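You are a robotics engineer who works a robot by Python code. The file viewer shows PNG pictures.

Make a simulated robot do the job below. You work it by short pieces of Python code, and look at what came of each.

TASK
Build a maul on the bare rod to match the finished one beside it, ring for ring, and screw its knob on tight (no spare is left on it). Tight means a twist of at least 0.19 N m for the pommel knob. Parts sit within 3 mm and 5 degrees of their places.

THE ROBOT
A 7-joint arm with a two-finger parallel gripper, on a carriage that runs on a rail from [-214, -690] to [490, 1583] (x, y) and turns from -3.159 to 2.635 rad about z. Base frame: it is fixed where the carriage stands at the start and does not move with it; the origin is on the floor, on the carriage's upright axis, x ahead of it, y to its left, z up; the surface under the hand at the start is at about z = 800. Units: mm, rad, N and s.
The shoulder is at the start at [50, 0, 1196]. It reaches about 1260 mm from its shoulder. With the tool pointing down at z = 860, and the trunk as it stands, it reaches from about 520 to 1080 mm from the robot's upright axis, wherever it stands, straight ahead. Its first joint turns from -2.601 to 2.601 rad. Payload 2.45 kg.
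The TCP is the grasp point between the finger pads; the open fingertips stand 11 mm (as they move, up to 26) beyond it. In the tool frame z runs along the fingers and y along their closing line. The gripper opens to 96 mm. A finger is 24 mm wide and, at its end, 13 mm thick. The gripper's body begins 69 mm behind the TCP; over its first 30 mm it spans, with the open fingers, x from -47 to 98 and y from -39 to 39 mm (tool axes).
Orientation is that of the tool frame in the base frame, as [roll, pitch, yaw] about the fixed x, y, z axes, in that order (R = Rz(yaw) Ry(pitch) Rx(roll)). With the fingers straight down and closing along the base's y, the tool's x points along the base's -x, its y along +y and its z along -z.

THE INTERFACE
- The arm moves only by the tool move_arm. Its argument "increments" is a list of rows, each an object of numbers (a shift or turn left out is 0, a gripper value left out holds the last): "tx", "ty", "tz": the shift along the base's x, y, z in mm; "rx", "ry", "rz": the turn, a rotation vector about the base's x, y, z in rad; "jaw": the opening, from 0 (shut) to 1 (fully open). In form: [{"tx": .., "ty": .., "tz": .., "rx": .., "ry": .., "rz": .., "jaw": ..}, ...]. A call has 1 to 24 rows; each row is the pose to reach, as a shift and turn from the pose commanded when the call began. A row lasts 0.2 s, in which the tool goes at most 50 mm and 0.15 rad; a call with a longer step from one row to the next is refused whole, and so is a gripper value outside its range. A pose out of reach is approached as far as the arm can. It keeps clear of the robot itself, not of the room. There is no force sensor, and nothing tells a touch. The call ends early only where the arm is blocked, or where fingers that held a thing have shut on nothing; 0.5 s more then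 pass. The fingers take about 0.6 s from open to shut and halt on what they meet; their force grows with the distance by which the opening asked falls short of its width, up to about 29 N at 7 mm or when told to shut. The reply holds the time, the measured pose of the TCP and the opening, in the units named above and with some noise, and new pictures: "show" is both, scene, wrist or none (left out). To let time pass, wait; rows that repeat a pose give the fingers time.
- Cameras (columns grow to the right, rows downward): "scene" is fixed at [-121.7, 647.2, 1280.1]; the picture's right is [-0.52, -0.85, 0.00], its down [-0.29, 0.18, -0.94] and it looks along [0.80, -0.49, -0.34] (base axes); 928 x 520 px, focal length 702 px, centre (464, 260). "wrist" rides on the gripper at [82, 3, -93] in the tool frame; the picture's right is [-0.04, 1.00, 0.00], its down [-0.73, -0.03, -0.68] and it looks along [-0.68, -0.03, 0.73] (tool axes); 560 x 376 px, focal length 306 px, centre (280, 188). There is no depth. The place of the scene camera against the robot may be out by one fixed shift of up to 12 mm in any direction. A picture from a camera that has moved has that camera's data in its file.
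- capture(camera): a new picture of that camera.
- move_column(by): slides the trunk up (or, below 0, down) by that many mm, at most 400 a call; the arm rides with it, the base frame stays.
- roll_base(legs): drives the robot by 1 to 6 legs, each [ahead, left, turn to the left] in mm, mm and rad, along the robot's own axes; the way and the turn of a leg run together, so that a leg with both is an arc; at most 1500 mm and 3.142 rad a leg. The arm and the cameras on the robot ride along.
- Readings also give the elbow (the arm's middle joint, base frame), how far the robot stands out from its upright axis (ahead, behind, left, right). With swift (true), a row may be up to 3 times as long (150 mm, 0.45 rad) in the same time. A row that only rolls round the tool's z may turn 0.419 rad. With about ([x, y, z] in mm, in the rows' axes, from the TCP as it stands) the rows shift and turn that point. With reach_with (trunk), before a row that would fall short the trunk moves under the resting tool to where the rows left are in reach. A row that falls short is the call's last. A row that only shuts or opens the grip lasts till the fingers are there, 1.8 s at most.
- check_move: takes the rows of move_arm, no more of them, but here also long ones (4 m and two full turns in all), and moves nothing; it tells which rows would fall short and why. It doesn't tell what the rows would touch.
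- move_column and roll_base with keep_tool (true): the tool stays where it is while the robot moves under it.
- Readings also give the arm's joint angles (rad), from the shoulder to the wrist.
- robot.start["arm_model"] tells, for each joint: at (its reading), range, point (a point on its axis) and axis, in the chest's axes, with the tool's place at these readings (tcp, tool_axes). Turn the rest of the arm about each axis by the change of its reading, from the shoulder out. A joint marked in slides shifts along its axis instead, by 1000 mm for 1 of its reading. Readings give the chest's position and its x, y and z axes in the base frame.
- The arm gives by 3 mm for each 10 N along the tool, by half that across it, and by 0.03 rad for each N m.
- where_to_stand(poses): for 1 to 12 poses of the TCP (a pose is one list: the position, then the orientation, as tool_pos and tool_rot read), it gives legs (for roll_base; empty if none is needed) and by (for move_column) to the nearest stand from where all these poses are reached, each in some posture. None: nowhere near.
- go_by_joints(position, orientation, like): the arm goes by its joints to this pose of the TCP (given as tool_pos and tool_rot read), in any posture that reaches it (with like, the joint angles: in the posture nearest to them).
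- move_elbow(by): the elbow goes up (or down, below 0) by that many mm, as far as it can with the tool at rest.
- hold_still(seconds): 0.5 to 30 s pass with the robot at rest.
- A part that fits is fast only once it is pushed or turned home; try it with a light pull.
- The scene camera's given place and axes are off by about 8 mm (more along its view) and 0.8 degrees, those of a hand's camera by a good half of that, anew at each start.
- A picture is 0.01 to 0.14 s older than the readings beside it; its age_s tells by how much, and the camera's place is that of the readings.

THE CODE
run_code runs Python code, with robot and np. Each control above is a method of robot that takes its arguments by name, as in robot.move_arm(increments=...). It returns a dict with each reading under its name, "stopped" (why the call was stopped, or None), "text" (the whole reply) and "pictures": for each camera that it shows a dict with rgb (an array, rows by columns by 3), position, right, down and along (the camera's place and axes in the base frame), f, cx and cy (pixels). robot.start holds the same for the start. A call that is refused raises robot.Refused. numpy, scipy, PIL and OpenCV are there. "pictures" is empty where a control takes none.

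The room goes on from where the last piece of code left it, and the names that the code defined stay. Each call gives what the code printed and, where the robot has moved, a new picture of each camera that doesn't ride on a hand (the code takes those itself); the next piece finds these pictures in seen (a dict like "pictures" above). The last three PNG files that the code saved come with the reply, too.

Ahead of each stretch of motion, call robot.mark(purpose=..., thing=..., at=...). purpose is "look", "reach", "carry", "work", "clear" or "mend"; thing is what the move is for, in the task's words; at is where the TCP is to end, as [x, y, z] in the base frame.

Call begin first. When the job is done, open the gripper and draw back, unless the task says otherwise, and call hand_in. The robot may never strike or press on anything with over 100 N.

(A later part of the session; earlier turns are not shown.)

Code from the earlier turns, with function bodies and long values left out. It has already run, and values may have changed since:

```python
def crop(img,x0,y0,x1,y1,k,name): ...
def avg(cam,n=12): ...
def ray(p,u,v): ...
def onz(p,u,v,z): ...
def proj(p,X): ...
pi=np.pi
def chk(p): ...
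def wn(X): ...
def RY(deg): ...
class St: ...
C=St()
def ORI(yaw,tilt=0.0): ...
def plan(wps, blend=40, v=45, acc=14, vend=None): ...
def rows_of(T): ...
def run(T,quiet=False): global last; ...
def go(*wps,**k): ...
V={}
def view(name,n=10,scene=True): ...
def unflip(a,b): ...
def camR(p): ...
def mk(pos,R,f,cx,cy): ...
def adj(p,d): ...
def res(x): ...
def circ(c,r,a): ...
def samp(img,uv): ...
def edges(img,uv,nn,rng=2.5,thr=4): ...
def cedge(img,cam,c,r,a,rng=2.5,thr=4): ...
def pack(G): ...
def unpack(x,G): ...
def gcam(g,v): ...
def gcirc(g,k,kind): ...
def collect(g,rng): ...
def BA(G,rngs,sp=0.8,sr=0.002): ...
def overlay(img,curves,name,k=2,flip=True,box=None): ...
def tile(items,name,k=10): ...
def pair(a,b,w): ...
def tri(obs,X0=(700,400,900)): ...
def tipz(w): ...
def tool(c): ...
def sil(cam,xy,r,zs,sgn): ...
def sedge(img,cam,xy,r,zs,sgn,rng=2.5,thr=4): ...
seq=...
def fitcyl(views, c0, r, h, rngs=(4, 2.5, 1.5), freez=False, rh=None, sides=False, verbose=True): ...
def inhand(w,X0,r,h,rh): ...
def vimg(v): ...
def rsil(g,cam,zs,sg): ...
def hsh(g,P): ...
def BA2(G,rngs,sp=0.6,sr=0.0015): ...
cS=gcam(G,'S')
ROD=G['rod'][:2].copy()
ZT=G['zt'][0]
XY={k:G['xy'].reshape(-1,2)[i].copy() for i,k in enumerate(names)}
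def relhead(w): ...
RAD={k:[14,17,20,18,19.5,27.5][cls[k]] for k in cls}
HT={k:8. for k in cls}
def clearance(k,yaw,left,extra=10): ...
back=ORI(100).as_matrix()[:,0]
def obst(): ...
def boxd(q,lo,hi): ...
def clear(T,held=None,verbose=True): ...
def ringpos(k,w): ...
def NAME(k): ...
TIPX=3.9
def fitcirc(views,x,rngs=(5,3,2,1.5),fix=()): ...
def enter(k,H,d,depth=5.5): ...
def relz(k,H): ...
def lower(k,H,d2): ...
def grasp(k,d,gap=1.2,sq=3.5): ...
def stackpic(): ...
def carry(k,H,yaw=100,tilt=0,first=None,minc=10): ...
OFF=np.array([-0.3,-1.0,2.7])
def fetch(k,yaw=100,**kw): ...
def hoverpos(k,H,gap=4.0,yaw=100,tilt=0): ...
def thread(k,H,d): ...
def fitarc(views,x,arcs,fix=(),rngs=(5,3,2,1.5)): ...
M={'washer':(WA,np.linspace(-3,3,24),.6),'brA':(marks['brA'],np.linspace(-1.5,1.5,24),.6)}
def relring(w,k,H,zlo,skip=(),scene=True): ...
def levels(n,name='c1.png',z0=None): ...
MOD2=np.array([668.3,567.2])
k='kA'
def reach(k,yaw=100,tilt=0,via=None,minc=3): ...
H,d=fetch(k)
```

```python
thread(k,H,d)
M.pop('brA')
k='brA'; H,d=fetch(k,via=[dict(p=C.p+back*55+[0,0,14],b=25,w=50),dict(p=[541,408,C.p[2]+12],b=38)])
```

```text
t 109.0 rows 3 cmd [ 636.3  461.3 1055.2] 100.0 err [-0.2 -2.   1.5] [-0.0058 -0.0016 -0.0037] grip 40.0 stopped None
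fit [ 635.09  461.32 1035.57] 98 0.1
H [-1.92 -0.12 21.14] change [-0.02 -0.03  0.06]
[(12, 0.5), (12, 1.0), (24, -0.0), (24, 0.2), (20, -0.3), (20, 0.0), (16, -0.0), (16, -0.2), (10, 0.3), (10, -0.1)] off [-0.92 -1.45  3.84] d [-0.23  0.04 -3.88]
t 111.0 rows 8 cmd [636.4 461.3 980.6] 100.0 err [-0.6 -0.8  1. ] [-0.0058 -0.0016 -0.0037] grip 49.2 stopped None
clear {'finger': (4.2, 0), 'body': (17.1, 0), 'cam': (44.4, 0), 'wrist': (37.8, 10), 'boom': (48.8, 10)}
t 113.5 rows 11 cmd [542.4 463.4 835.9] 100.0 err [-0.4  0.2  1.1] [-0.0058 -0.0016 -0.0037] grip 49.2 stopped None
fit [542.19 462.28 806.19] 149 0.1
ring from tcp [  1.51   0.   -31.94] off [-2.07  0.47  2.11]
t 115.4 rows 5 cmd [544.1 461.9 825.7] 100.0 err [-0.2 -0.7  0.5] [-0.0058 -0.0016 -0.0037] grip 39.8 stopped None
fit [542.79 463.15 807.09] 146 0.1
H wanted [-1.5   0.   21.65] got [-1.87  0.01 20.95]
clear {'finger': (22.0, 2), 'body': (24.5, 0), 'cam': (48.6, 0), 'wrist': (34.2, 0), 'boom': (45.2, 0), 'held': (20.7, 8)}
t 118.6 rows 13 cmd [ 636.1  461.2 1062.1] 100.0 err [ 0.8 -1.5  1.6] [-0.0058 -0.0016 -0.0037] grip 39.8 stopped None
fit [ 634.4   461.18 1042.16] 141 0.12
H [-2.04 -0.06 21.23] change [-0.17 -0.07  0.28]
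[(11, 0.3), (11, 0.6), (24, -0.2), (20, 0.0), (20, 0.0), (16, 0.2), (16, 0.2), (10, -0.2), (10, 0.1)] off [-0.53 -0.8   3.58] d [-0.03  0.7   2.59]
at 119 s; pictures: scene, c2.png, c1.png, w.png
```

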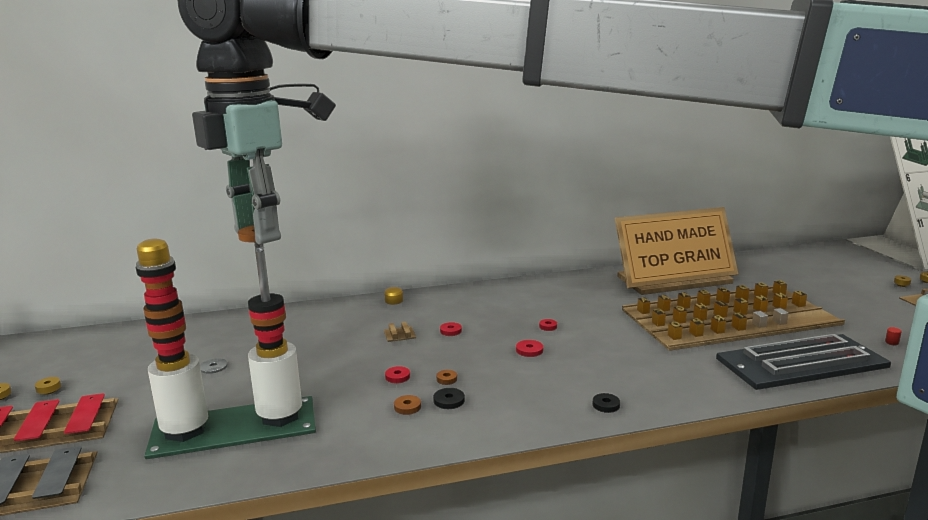

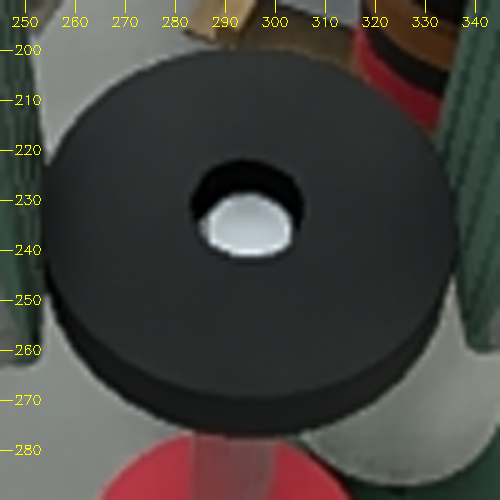

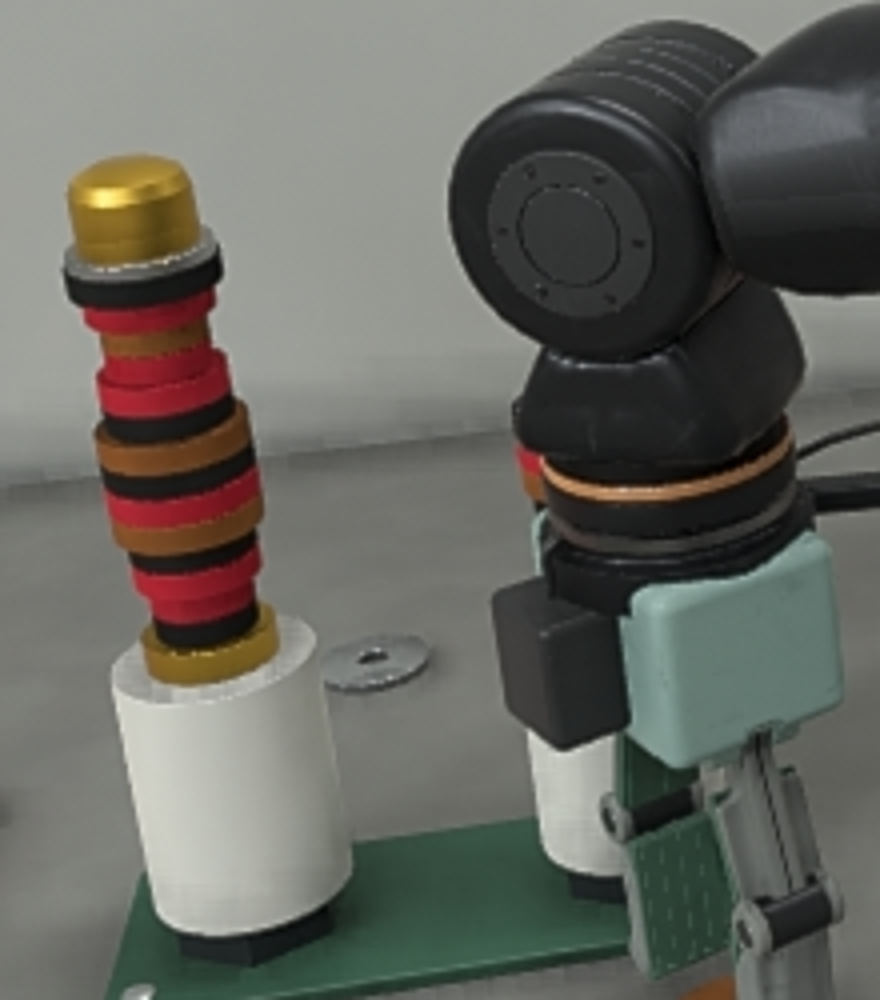

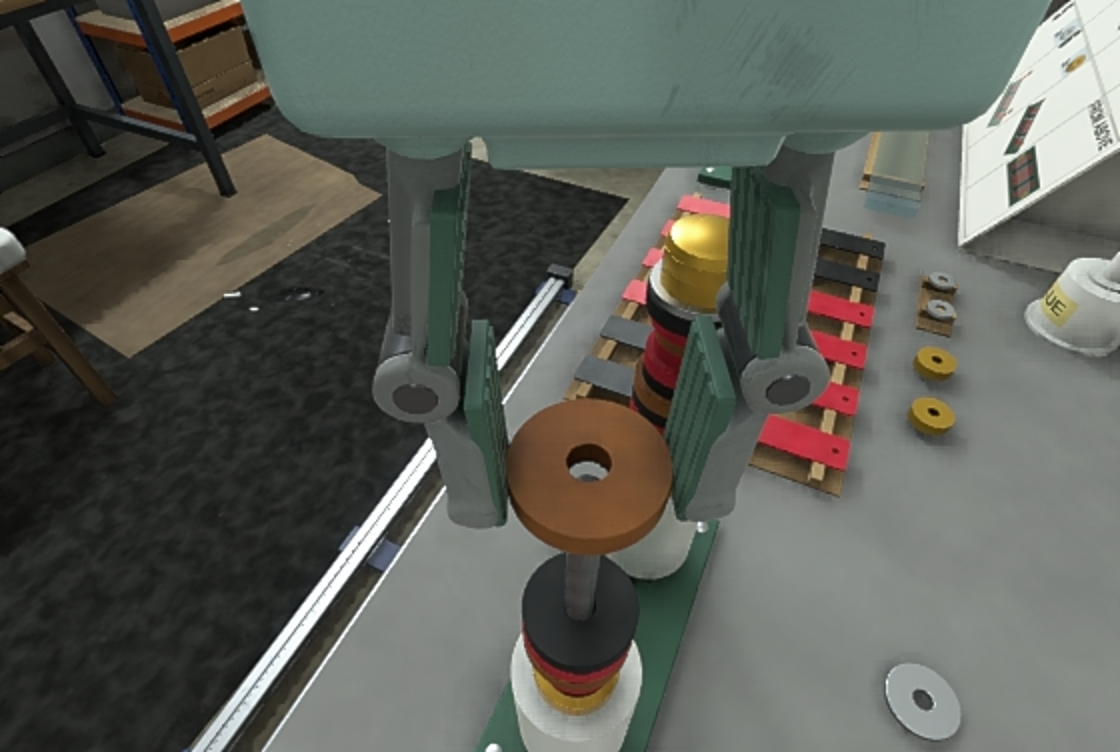

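```python
thread(k,H,d)
k='kE'; H,d=fetch(k)
```

```text
t 119.5 rows 3 cmd [ 636.2  460.8 1056. ] 100.0 err [-1.1 -1.6  1.2] [-0.0058 -0.0016 -0.0037] grip 39.8 stopped None
fit [ 634.33  461.99 1037.61] 99 0.1
H [-1.94 -0.06 21.09] change [ 0.11  0.   -0.14]
[(6, 0.6), (24, -0.2), (21, 0.3), (20, -0.0), (16, 0.0), (16, 0.0), (10, -0.4), (10, 0.1)] off [-1.1  -1.26  3.23] d [-0.59 -0.2  -3.85]
t 121.1 rows 7 cmd [636.5 460.9 988.7] 100.0 err [ 0.8 -0.7  0.5] [-0.0058 -0.0016 -0.0037] grip 49.1 stopped None
clear {'finger': (4.2, 0), 'body': (25.0, 0), 'cam': (50.7, 0), 'wrist': (120.0, 0), 'boom': (131.0, 0)}
t 124.5 rows 15 cmd [440.9 106.2 836.7] 100.0 err [-0.8 -1.1  1.2] [-0.0056 -0.0026 -0.0027] grip 43.0 stopped None
fit [440.85 106.74 804.83] 149 0.09
ring from tcp [  2.54   1.79 -33.92] off [-3.1  -1.31  3.3 ]
t 126.1 rows 5 cmd [443.7 106.5 825. ] 100.0 err [ 0.4 -2.   1.9] [-0.0056 -0.0026 -0.0027] grip 34.0 stopped None
fit [441.86 107.84 806.66] 147 0.1
H wanted [-1.5   0.   22.17] got [-2.   -0.05 22.23]
clear {'finger': (26.5, 13), 'body': (108.4, 10), 'cam': (139.6, 13), 'wrist': (212.9, 9), 'boom': (223.9, 9), 'held': (22.5, 12)}
t 130.1 rows 17 cmd [ 636.1  461.1 1063.3] 100.0 err [ 0.9 -1.1  0.5] [-0.0055 -0.0036 -0.0027] grip 34.0 stopped None
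fit [ 634.5   461.07 1042.33] 141 0.12
H [-2.16 -0.13 22.52] change [-0.17 -0.07  0.28]
[(9, 0.2), (8, 1.3), (24, -0.3), (21, -0.0), (18, 0.2), (16, 0.1), (16, 0.2), (10, 0.0), (10, 0.1)] off [-0.04 -1.58  3.45] d [ 0.51 -0.1   2.46]
at 130 s; pictures: scene, c2.png, c1.png, w.png
```

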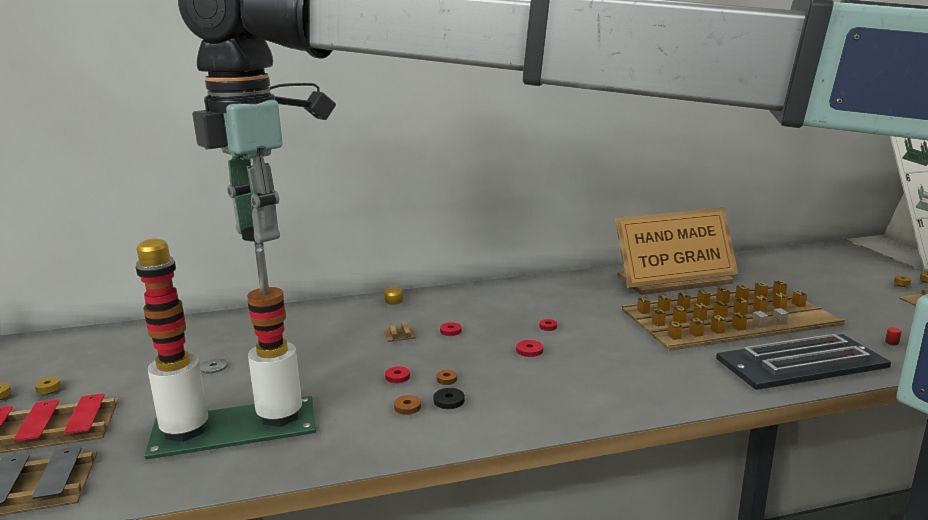

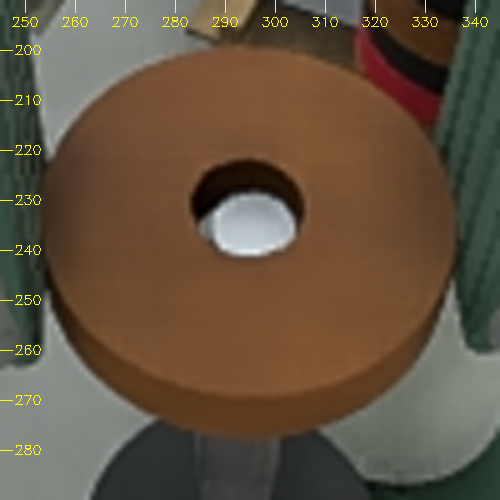

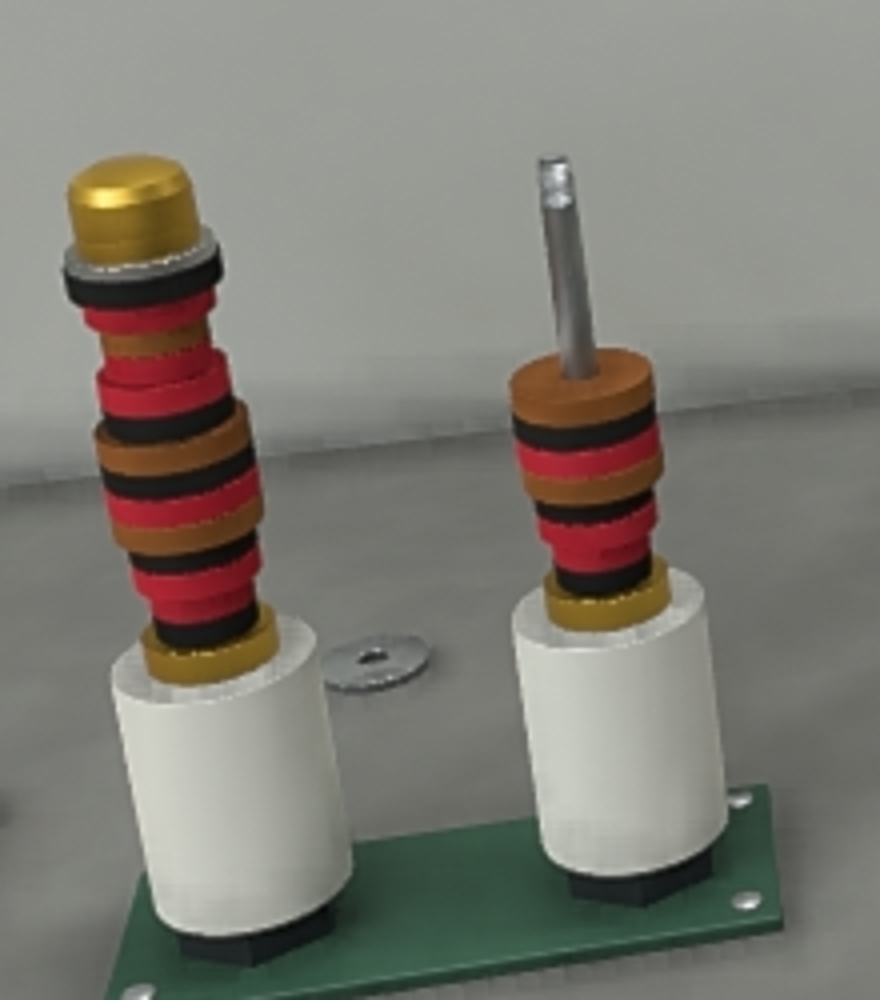

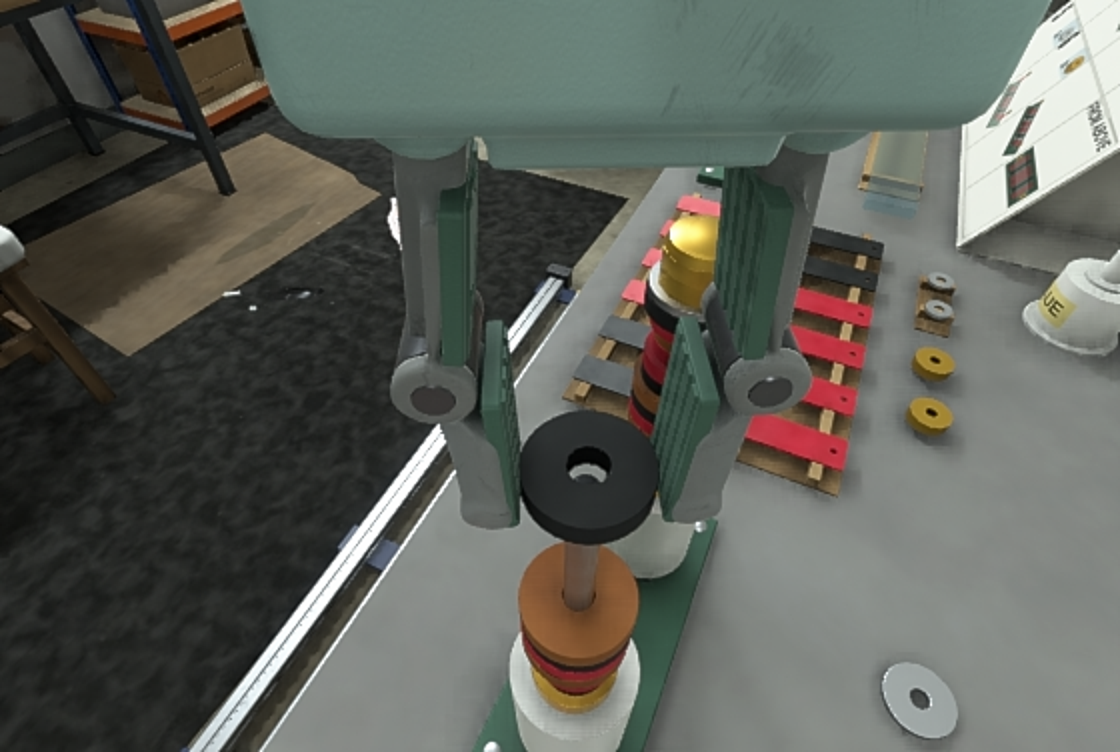

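```python
thread(k,H,d)
k='rC'; H,d=fetch(k)
```

```text
t 131.1 rows 3 cmd [ 635.8  461.2 1057.4] 100.0 err [ 0.7 -1.6  0.1] [-0.0055 -0.0036 -0.0027] grip 34.0 stopped None
fit [ 635.51  461.53 1037.43] 100 0.12
H [-2.12 -0.15 22.43] change [ 0.04 -0.02 -0.08]
[(5, -0.6), (3, -0.6), (24, -0.2), (23, -0.0), (20, 0.2), (16, 0.2), (16, 0.0), (10, -0.0), (10, 0.3)] off [-1.16 -1.83  3.24] d [-0.92 -0.28 -3.71]
t 133.0 rows 7 cmd [636.2 461.3 998. ] 100.0 err [ 0.6 -1.2  1.9] [-0.0078 -0.002  -0.0017] grip 43.2 stopped None
clear {'finger': (4.5, 0), 'body': (34.3, 0), 'cam': (58.1, 0), 'wrist': (113.9, 9), 'boom': (124.9, 9)}
t 135.4 rows 10 cmd [651.7 292.5 836.7] 100.0 err [ 2.6 -1.6 -0.2] [-0.0078 -0.002  -0.0017] grip 43.2 stopped None
fit [652.08 293.25 804.8 ] 150 0.1
ring from tcp [  0.08   2.65 -32.96] off [-0.64 -2.18  2.35]
t 137.2 rows 5 cmd [652.  293.7 825.9] 100.0 err [ 0.3 -2.  -0. ] [-0.0078 -0.002  -0.0017] grip 33.6 stopped None
fit [650.37 292.77 805.25] 146 0.11
H wanted [-1.5   0.   22.17] got [-1.38 -0.07 21.81]
clear {'finger': (29.5, 9), 'body': (72.9, 5), 'cam': (140.2, 9), 'wrist': (111.7, 0), 'boom': (122.7, 0), 'held': (22.8, 9)}
t 140.4 rows 13 cmd [ 636.   461.7 1062.9] 100.0 err [-0.3 -2.6  0.7] [-0.0078 -0.002  -0.0017] grip 33.6 stopped None
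fit [ 635.62  460.92 1043.42] 149 0.11
H [-1.38 -0.08 21.77] change [ 0.   -0.01 -0.04]
[(2, 1.7), (4, 0.6), (24, -0.2), (20, -0.1), (19, 0.2), (16, -0.0), (16, 0.1), (8, -0.5), (10, 0.1)] off [-0.47 -1.93  3.38] d [ 0.03 -0.63  2.71]
at 140 s; pictures: scene, c2.png, c1.png, w.png
```

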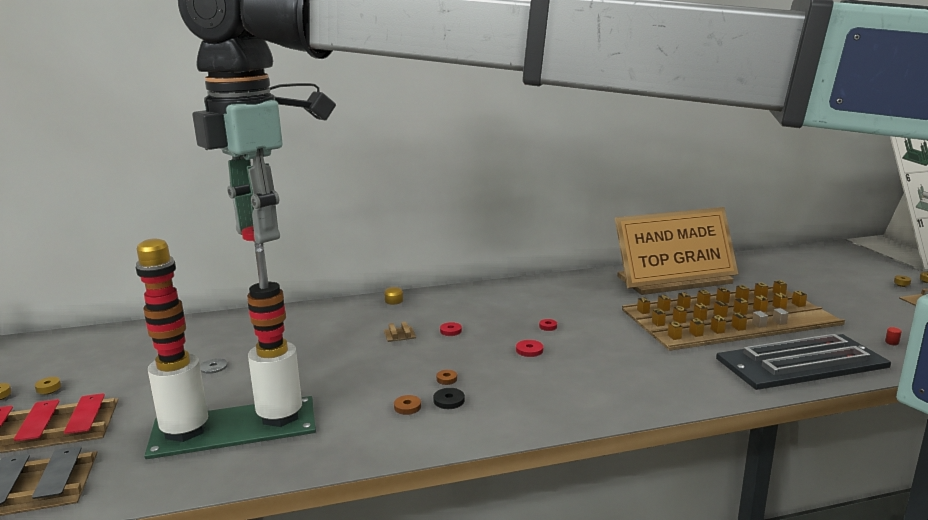

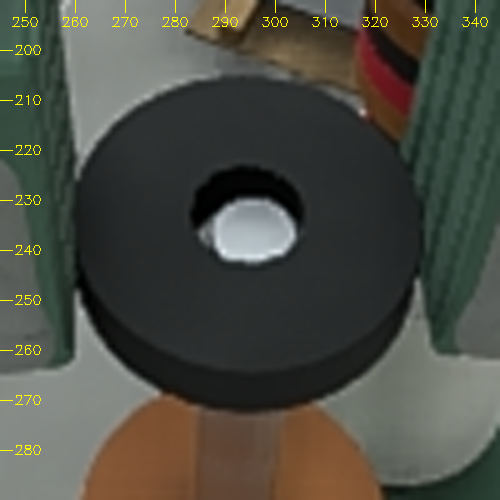

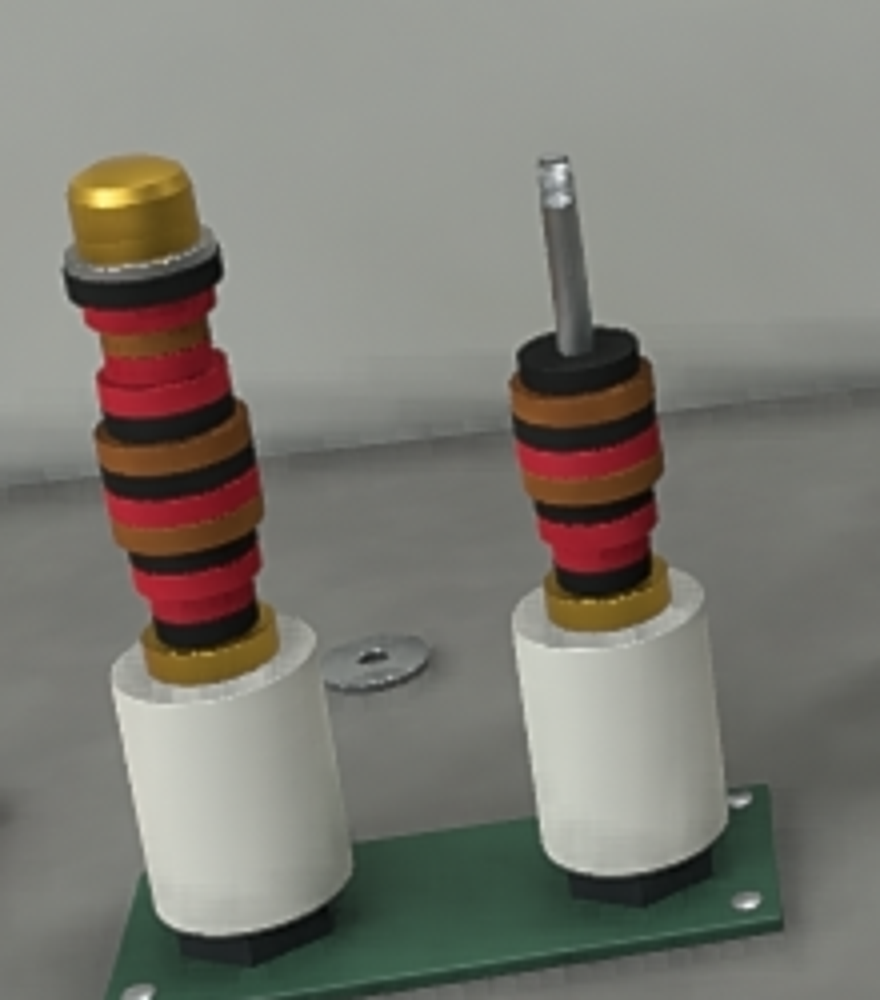

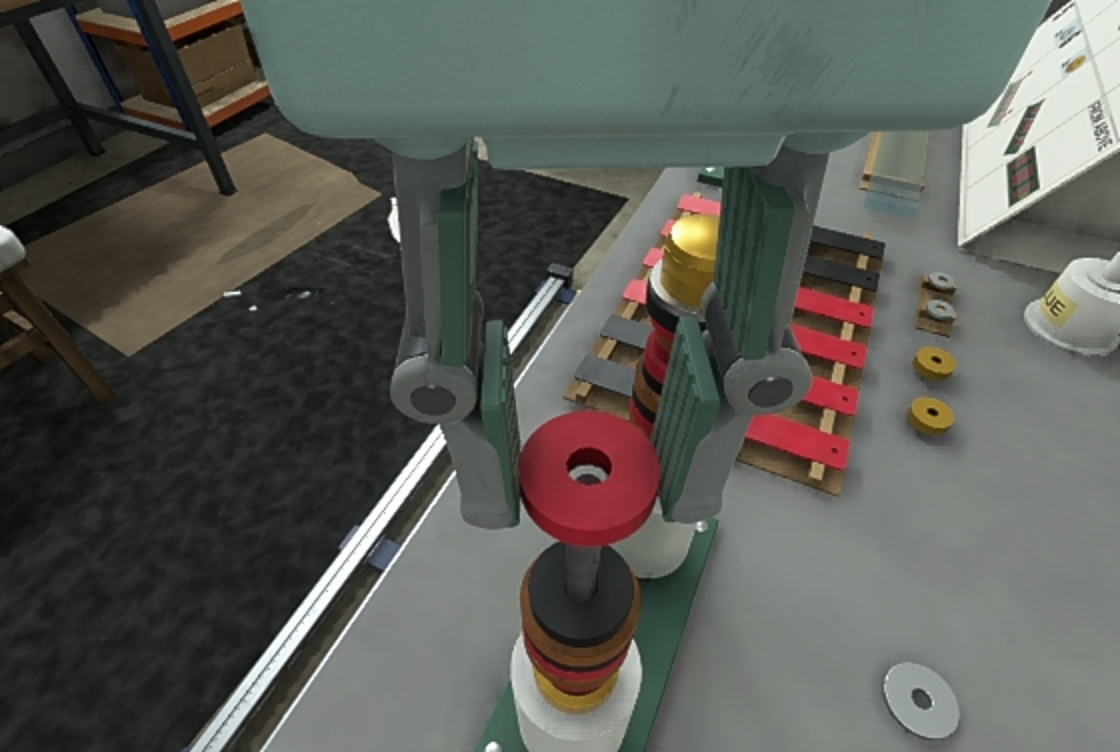

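```python
OFFR=np.array([-0.6,-1.5,3.5])
thread(k,H,d)
k='rG'; H,d=fetch(k)
```

```text
t 141.2 rows 3 cmd [ 636.   462.1 1056.7] 100.0 err [ 0.2 -1.2  1.5] [-0.0078 -0.002  -0.0017] grip 33.6 stopped None
fit [ 634.39  461.64 1037.87] 98 0.19
H [-1.37 -0.09 21.78] change [ 0.01 -0.01  0.01]
[(24, -0.2), (20, 0.2), (20, -0.1), (16, -0.1), (16, -0.0), (8, 0.3), (10, -0.1)] off [-0.58 -1.01  4.16] d [-0.1   0.71 -2.71]
t 142.7 rows 6 cmd [ 636.   461.7 1005.3] 100.0 err [-0.  -1.7  0.1] [-0.0078 -0.002  -0.0017] grip 43.1 stopped None
clear {'finger': (4.4, 0), 'body': (41.5, 0), 'cam': (64.1, 0), 'wrist': (136.5, 0), 'boom': (147.5, 0)}
t 146.2 rows 15 cmd [661.5  24.6 837.4] 100.0 err [-0.2 -2.   0. ] [-0.007  -0.0006 -0.0037] grip 37.0 stopped None
fit [661.66  26.74 804.91] 150 0.1
ring from tcp [  2.63   4.22 -34.41] off [-3.19 -3.74  3.17]
t 148.1 rows 5 cmd [664.4  27.3 825.5] 100.0 err [ 1.2 -2.1  1.8] [-0.0068 -0.0018 -0.0037] grip 28.1 stopped None
fit [664.35  27.14 804.81] 146 0.1
H wanted [-1.5   0.   22.53] got [-1.6  -0.1  22.25]
clear {'finger': (28.2, 14), 'body': (116.6, 12), 'cam': (140.3, 14), 'wrist': (214.7, 14), 'boom': (224.4, 14), 'held': (23.3, 14)}
t 152.1 rows 18 cmd [ 636.1  461.6 1063.6] 100.0 err [ 1.  -1.9  0.2] [-0.007  -0.0006 -0.0037] grip 28.1 stopped None
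fit [ 636.19  461.37 1042.47] 145 0.11
H [-1.77 -0.12 22.53] change [-0.17 -0.02  0.28]
[(3, -0.1), (3, 0.9), (24, -0.2), (21, -0.1), (15, 0.5), (16, -0.1), (16, -0.0), (10, -0.6), (10, 0.5)] off [ 0.29 -2.12  3.58] d [ 0.86 -0.56  2.8 ]
at 152 s; pictures: scene, c2.png, c1.png, w.png
```

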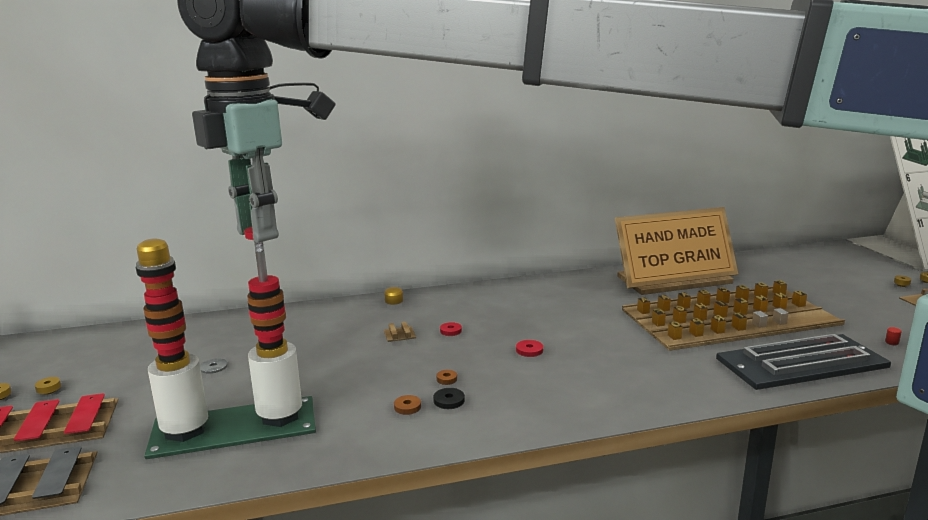

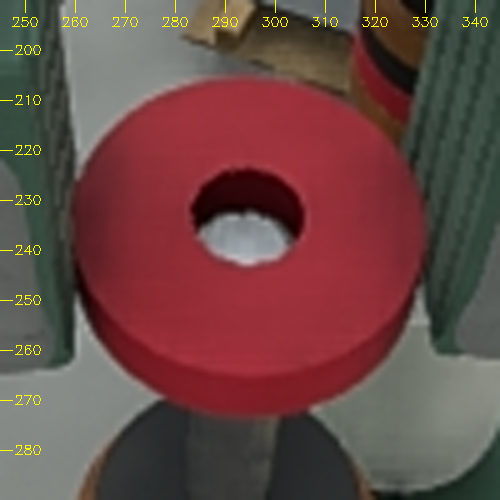

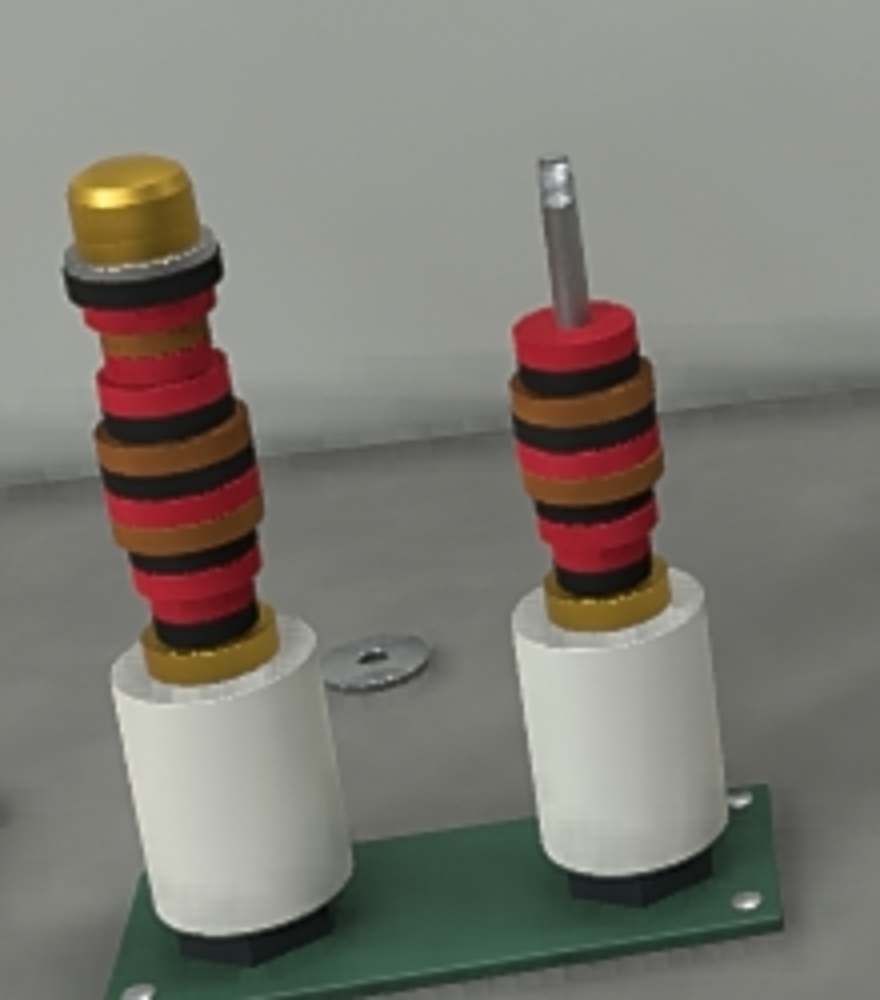

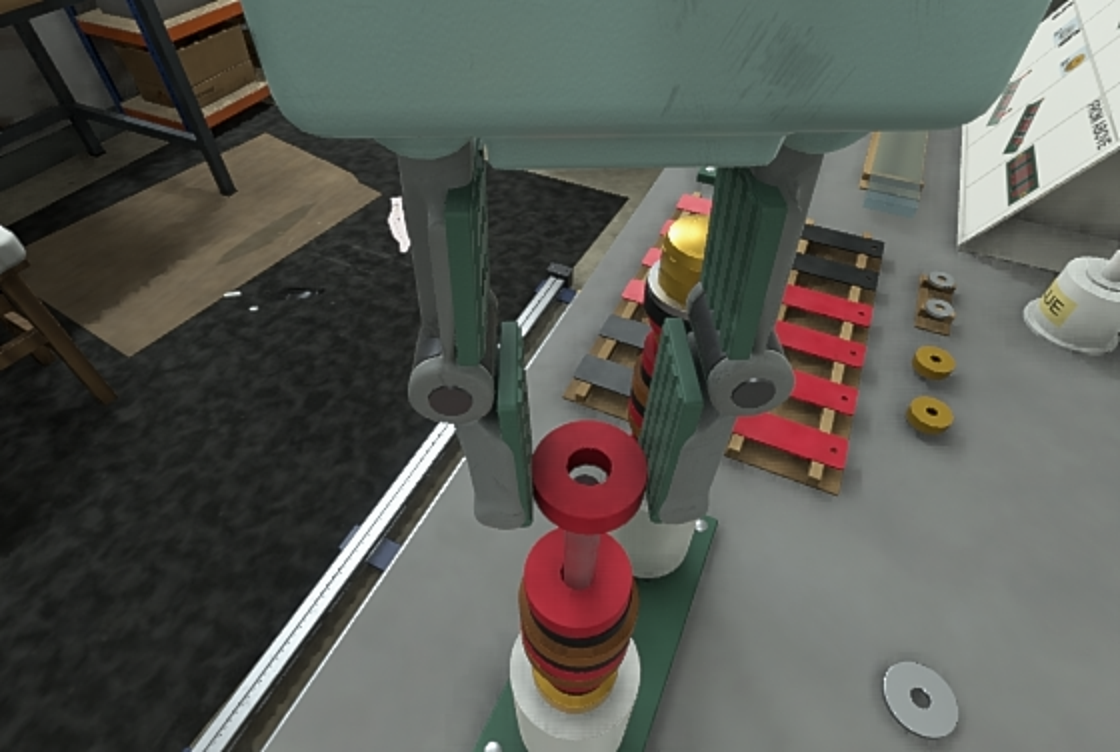

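```python
thread(k,H,d)
OFF=np.array([-1.3,-1.8,2.7])
k='brC'; H,d=fetch(k,122)
```

```text
t 153.0 rows 3 cmd [ 635.6  461.9 1057.3] 100.0 err [ 1.7 -2.2  0.1] [-0.0068 -0.0018 -0.0037] grip 28.1 stopped None
fit [ 636.48  463.52 1036.56] 100 0.1
H [-1.84 -0.11 22.66] change [-0.06  0.01  0.13]
[(24, -0.2), (21, -0.0), (17, 0.1), (16, -0.0), (16, -0.0), (10, 0.1), (10, 0.3)] off [ 0.37 -1.55  3.48] d [ 0.4   0.36 -3.61]
t 154.6 rows 6 cmd [ 635.4  461.8 1014. ] 100.0 err [ 2.5 -2.3 -0. ] [-0.007  -0.0006 -0.0037] grip 37.2 stopped None
clear {'finger': (3.1, 0), 'body': (50.3, 0), 'cam': (72.1, 0), 'wrist': (145.3, 0), 'boom': (156.2, 0)}
t 157.3 rows 11 cmd [609.9 241.  837.4] 122.0 err [-0.2 -1.8 -0.3] [-0.0004 -0.0069 -0.0017] grip 37.2 stopped None
fit [608.21 239.8  805.66] 151 0.1
ring from tcp [ -1.06   1.85 -33.15] off [-1.03 -2.38  1.92]
t 158.8 rows 5 cmd [609.6 241.6 826.7] 122.0 err [ 0.8 -2.1 -1.1] [-0.0021 -0.0079 -0.0017] grip 28.0 stopped None
fit [608.69 240.18 805.23] 142 0.12
H wanted [-1.5   0.   22.53] got [-0.44 -0.1  22.27]
clear {'finger': (27.0, 10), 'body': (82.9, 6), 'cam': (140.2, 10), 'wrist': (160.3, 4), 'boom': (171.3, 4), 'held': (23.4, 10)}
t 162.0 rows 14 cmd [ 635.9  462.7 1063.6] 100.0 err [-0.9 -1.3  0. ] [-0.0031 -0.0052 -0.0027] grip 28.0 stopped None
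fit [ 633.3   460.91 1040.72] 146 0.1
H [-0.74 -0.12 22.77] change [-0.3  -0.02  0.5 ]
[(24, -0.2), (21, 0.1), (14, -0.0), (16, -0.1), (16, 0.0), (10, -0.3), (10, 0.1)] off [-1.73 -0.88  3.34] d [-1.07  0.86  2.34]
at 162 s; pictures: scene, c2.png, c1.png, w.png
```

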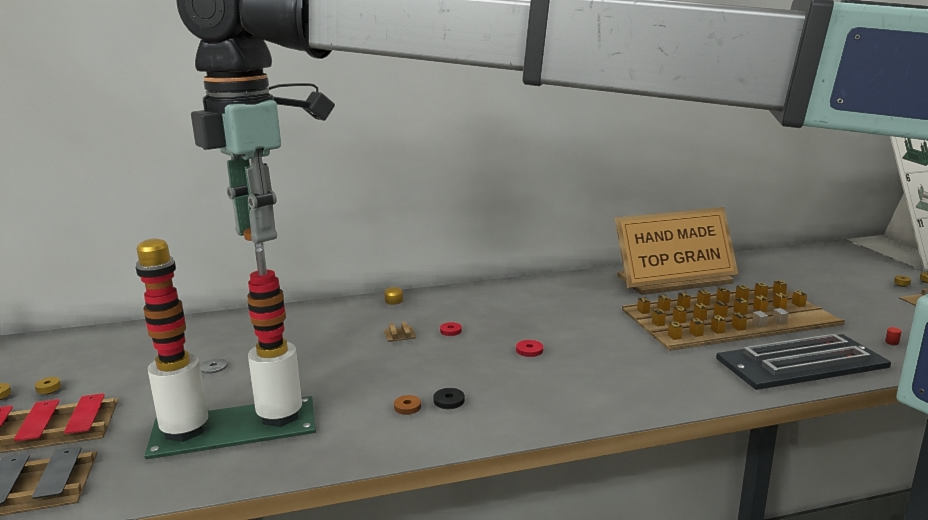

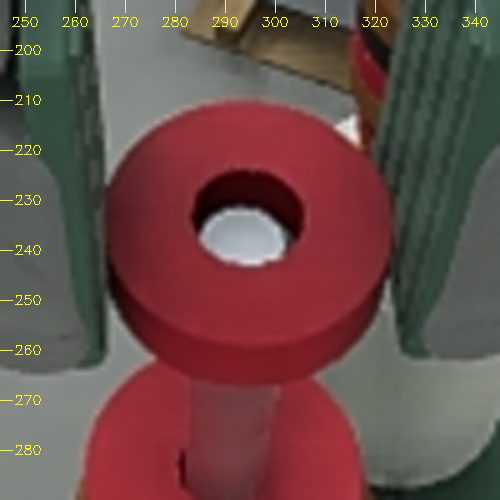

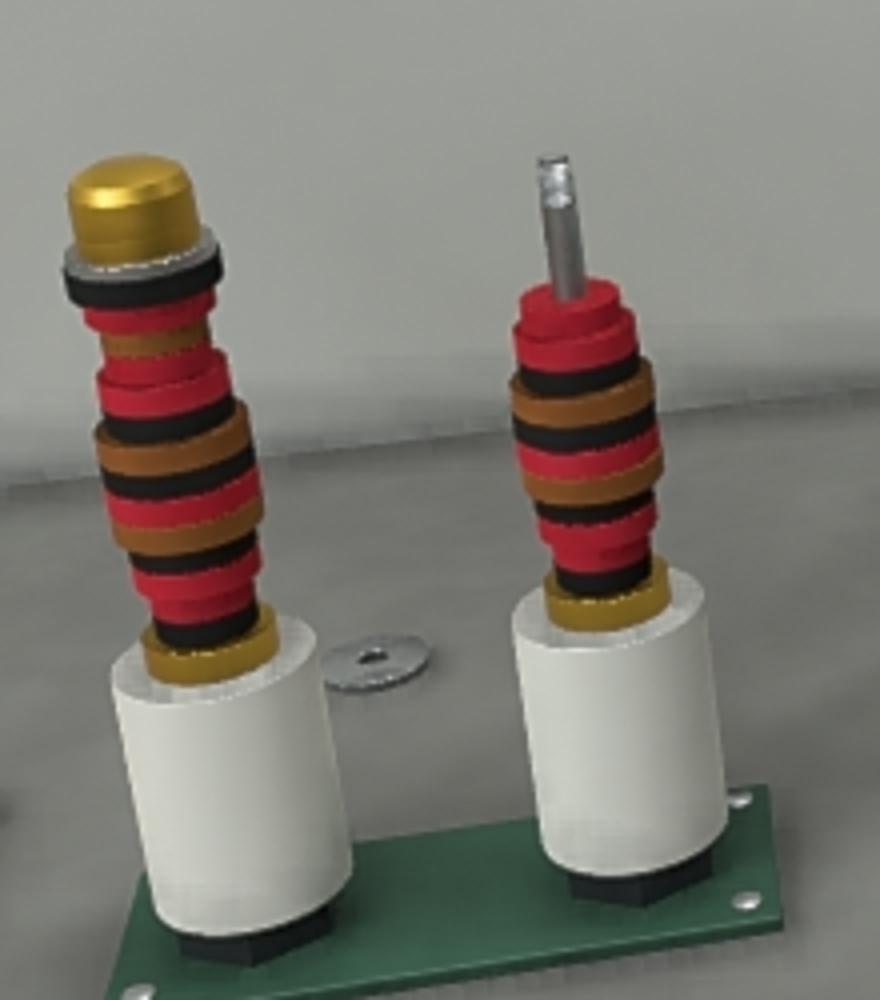

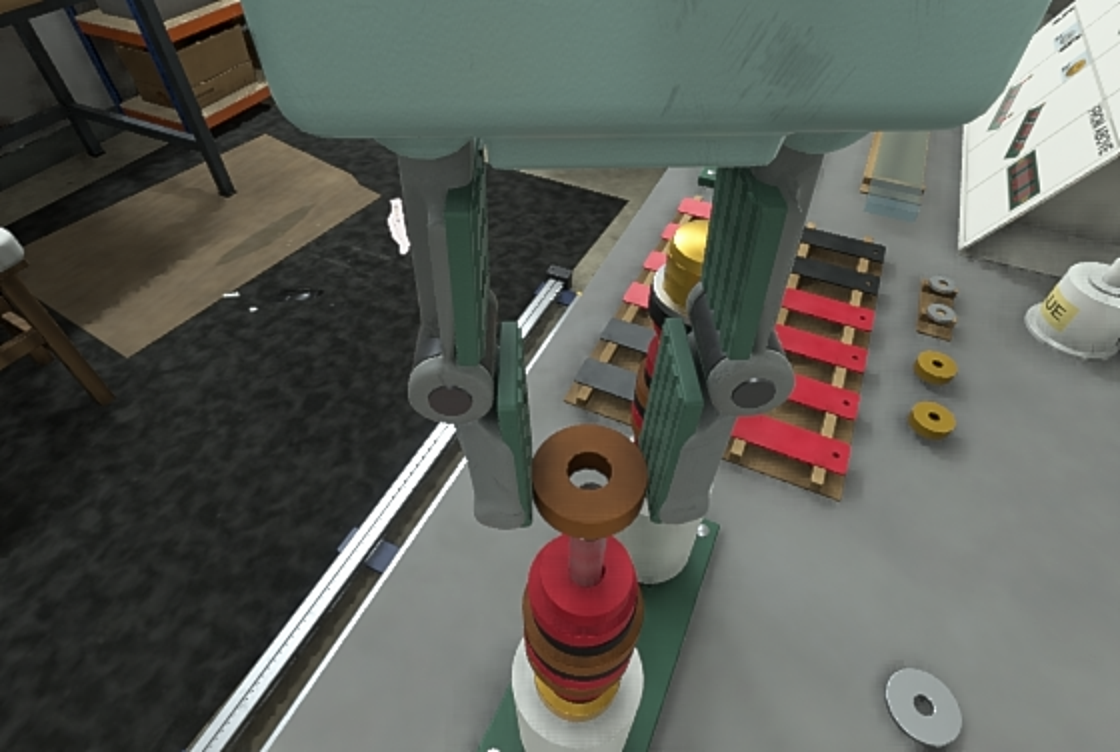

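```python
thread(k,H,d*[1.15,1.1,1])
k='rE'; H,d=fetch(k,minc=2)
```

```text
t 162.9 rows 3 cmd [ 636.7  462.1 1057.7] 100.0 err [-0.7 -0.5  0.9] [-0.0031 -0.0052 -0.0027] grip 28.0 stopped None
fit [ 635.32  461.04 1035.58] 99 0.13
H [-0.76 -0.13 22.81] change [-0.03 -0.01  0.04]
[(24, -0.2), (22, 0.2), (14, 0.1), (16, 0.1), (16, 0.2), (10, -0.2), (10, 0.2)] off [-1.02 -1.2   3.46] d [ 0.45 -0.07 -3.38]
t 164.6 rows 6 cmd [ 636.5  462.1 1022.3] 100.0 err [ 0.5 -1.   0. ] [-0.0031 -0.0052 -0.0027] grip 37.2 stopped None
clear {'finger': (4.4, 0), 'body': (58.5, 0), 'cam': (79.5, 0), 'wrist': (153.5, 0), 'boom': (164.3, 0)}
t 167.6 rows 13 cmd [735.2 159.5 836.7] 100.0 err [-1.3 -1.7  2. ] [-0.0031 -0.0052 -0.0027] grip 43.2 stopped None
fit [735.08 160.88 805.28] 151 0.13
ring from tcp [  0.87   3.01 -34.19] off [-2.43 -3.33  3.57]
t 169.2 rows 5 cmd [736.3 161.  824.7] 100.0 err [-0.7 -1.4  2. ] [-0.0035 -0.0032 -0.0027] grip 33.9 stopped None
fit [734.86 160.42 804.98] 147 0.11
H wanted [-1.5   0.   22.17] got [-0.98 -0.08 21.52]
clear {'finger': (29.3, 11), 'body': (107.6, 8), 'cam': (140.3, 11), 'wrist': (197.3, 6), 'boom': (208.3, 6), 'held': (22.7, 11)}
t 172.8 rows 15 cmd [ 636.1  462.2 1062.8] 100.0 err [0.7 0.2 1.5] [-0.0035 -0.0032 -0.0027] grip 33.9 stopped None
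fit [ 635.37  461.74 1043.64] 140 0.12
H [-1.08 -0.06 21.65] change [-0.09  0.01  0.13]
[(24, -0.2), (21, 0.3), (18, -0.1), (16, 0.2), (16, 0.1), (7, -0.3), (10, 0.1)] off [-0.16 -0.92  3.49] d [0.48 0.62 2.85]
at 173 s; pictures: scene, c2.png, c1.png, w.png
```

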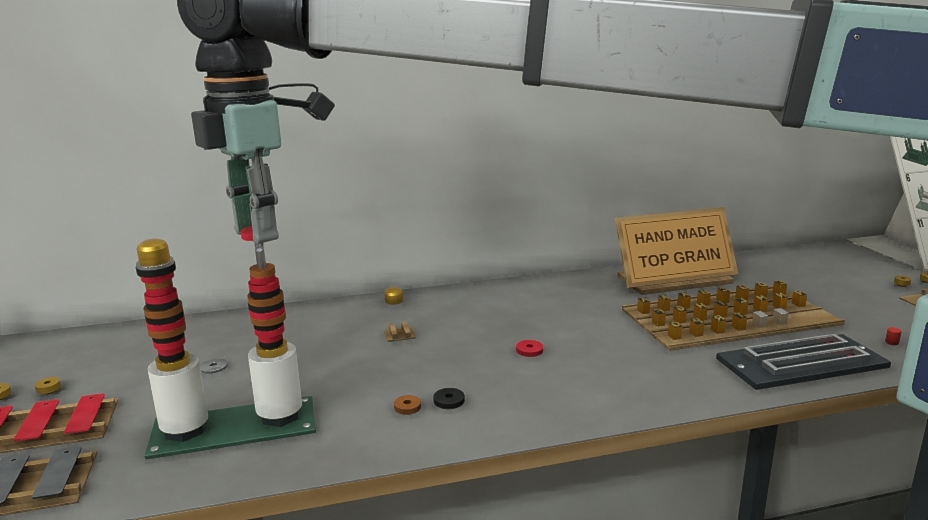

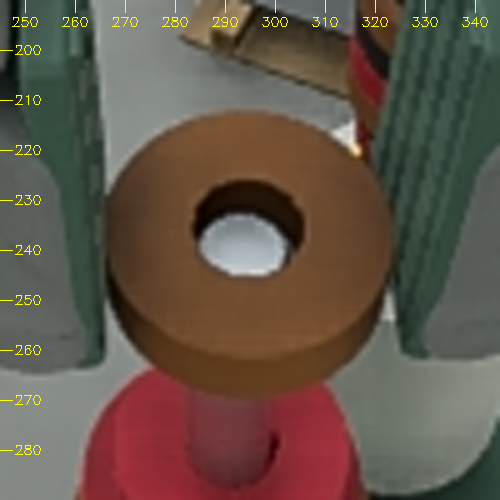

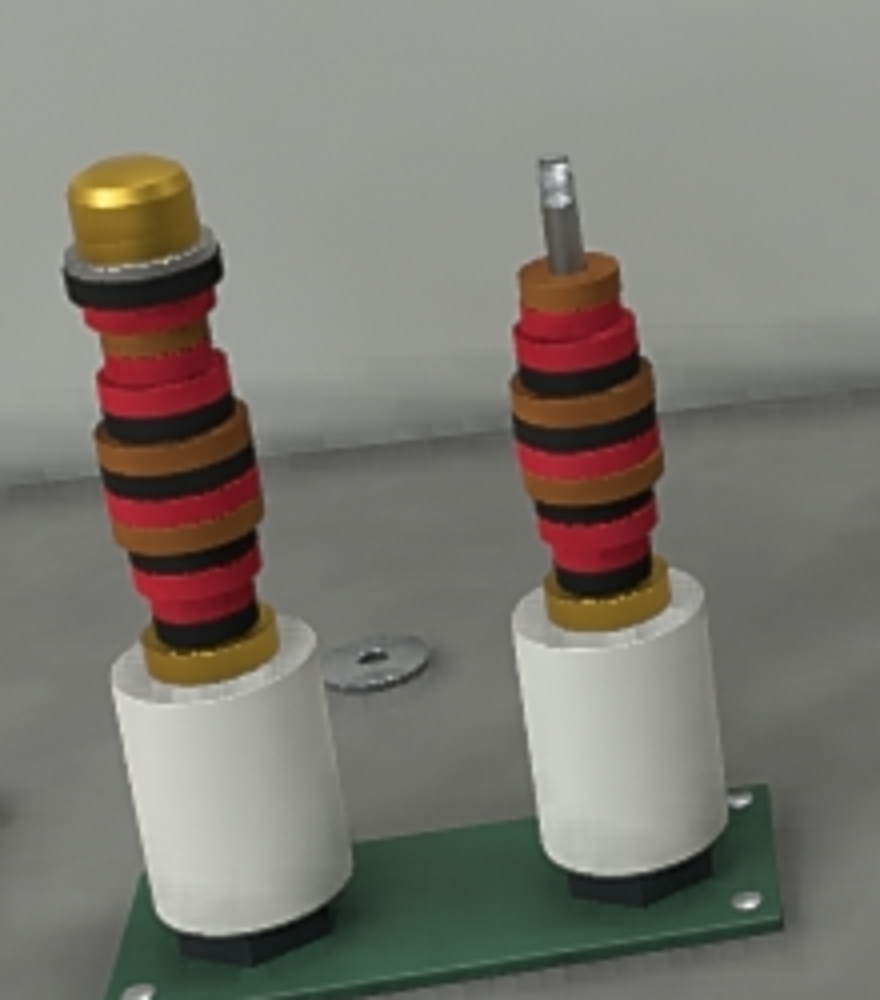

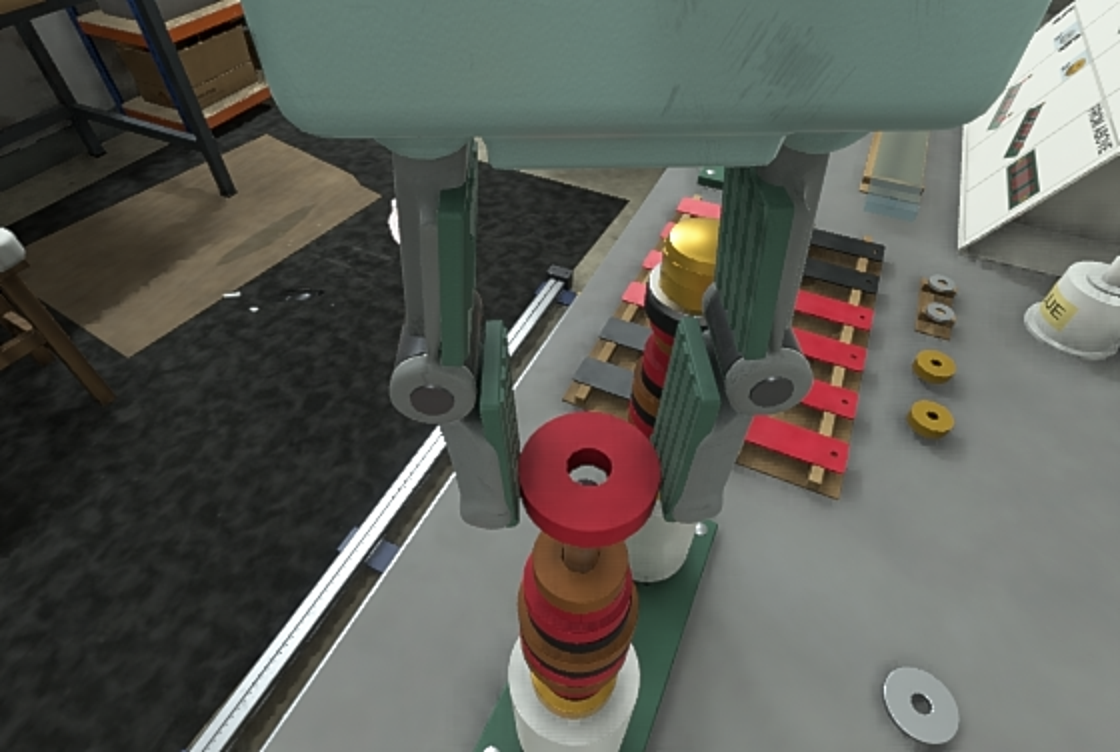

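```python
thread(k,H,d)
k='kB'; H,d=fetch(k,minc=2)
crop(V['a_rE']['rgb'][::-1,::-1],0,0,560,376,2,'c2.png')
```

```text
t 173.8 rows 3 cmd [ 635.7  461.8 1056.5] 100.0 err [ 0.6 -0.9  0.1] [-0.0035 -0.0032 -0.0027] grip 33.9 stopped None
fit [ 634.33  462.41 1036.49] 99 0.12
H [-1.03 -0.06 21.59] change [ 0.05  0.   -0.06]
[(24, -0.2), (21, 0.5), (19, -0.1), (16, 0.1), (16, -0.1), (6, 0.2), (10, 0.0)] off [-0.44 -1.38  3.65] d [-0.13 -0.21 -3.33]
t 175.2 rows 5 cmd [ 635.8  461.9 1029.2] 100.0 err [ 0.3 -1.2  0.1] [-0.0035 -0.0032 -0.0027] grip 43.5 stopped None
clear {'finger': (3.6, 0), 'body': (61.9, 4), 'cam': (85.8, 0), 'wrist': (144.4, 6), 'boom': (155.4, 6)}
t 178.0 rows 12 cmd [560.8 266.2 835.9] 100.0 err [-0.1 -1.3  0.8] [-0.0055 -0.0036 -0.0017] grip 48.5 stopped None
fit [559.85 264.73 805.  ] 149 0.12
ring from tcp [  0.53   0.87 -32.12] off [-2.09 -1.19  2.29]
t 179.6 rows 5 cmd [561.6 265.6 825.5] 100.0 err [-0.2 -2.5  1.1] [-0.0035 -0.0032 -0.0017] grip 40.2 stopped None
fit [560.64 264.75 805.12] 147 0.11
H wanted [-1.5   0.   21.65] got [-1.9  -0.03 22.05]
clear {'finger': (28.2, 10), 'body': (77.7, 6), 'cam': (139.8, 10), 'wrist': (144.9, 0), 'boom': (155.9, 0), 'held': (22.3, 9)}
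t 182.8 rows 14 cmd [ 636.3  461.3 1063.4] 100.0 err [0.6 0.1 1.2] [-0.0035 -0.0032 -0.0027] grip 40.2 stopped None
fit [ 637.68  461.81 1042.56] 136 0.15
H [-1.93 -0.06 22.05] change [-0.02 -0.03 -0.  ]
[(24, -0.2), (20, 0.4), (19, -0.1), (16, -0.0), (16, 0.0), (10, 0.0), (10, -0.3)] off [ 0.32 -0.75  3.22] d [1.   0.74 2.72]
at 183 s; pictures: scene, c1.png, w.png, c2.png
```

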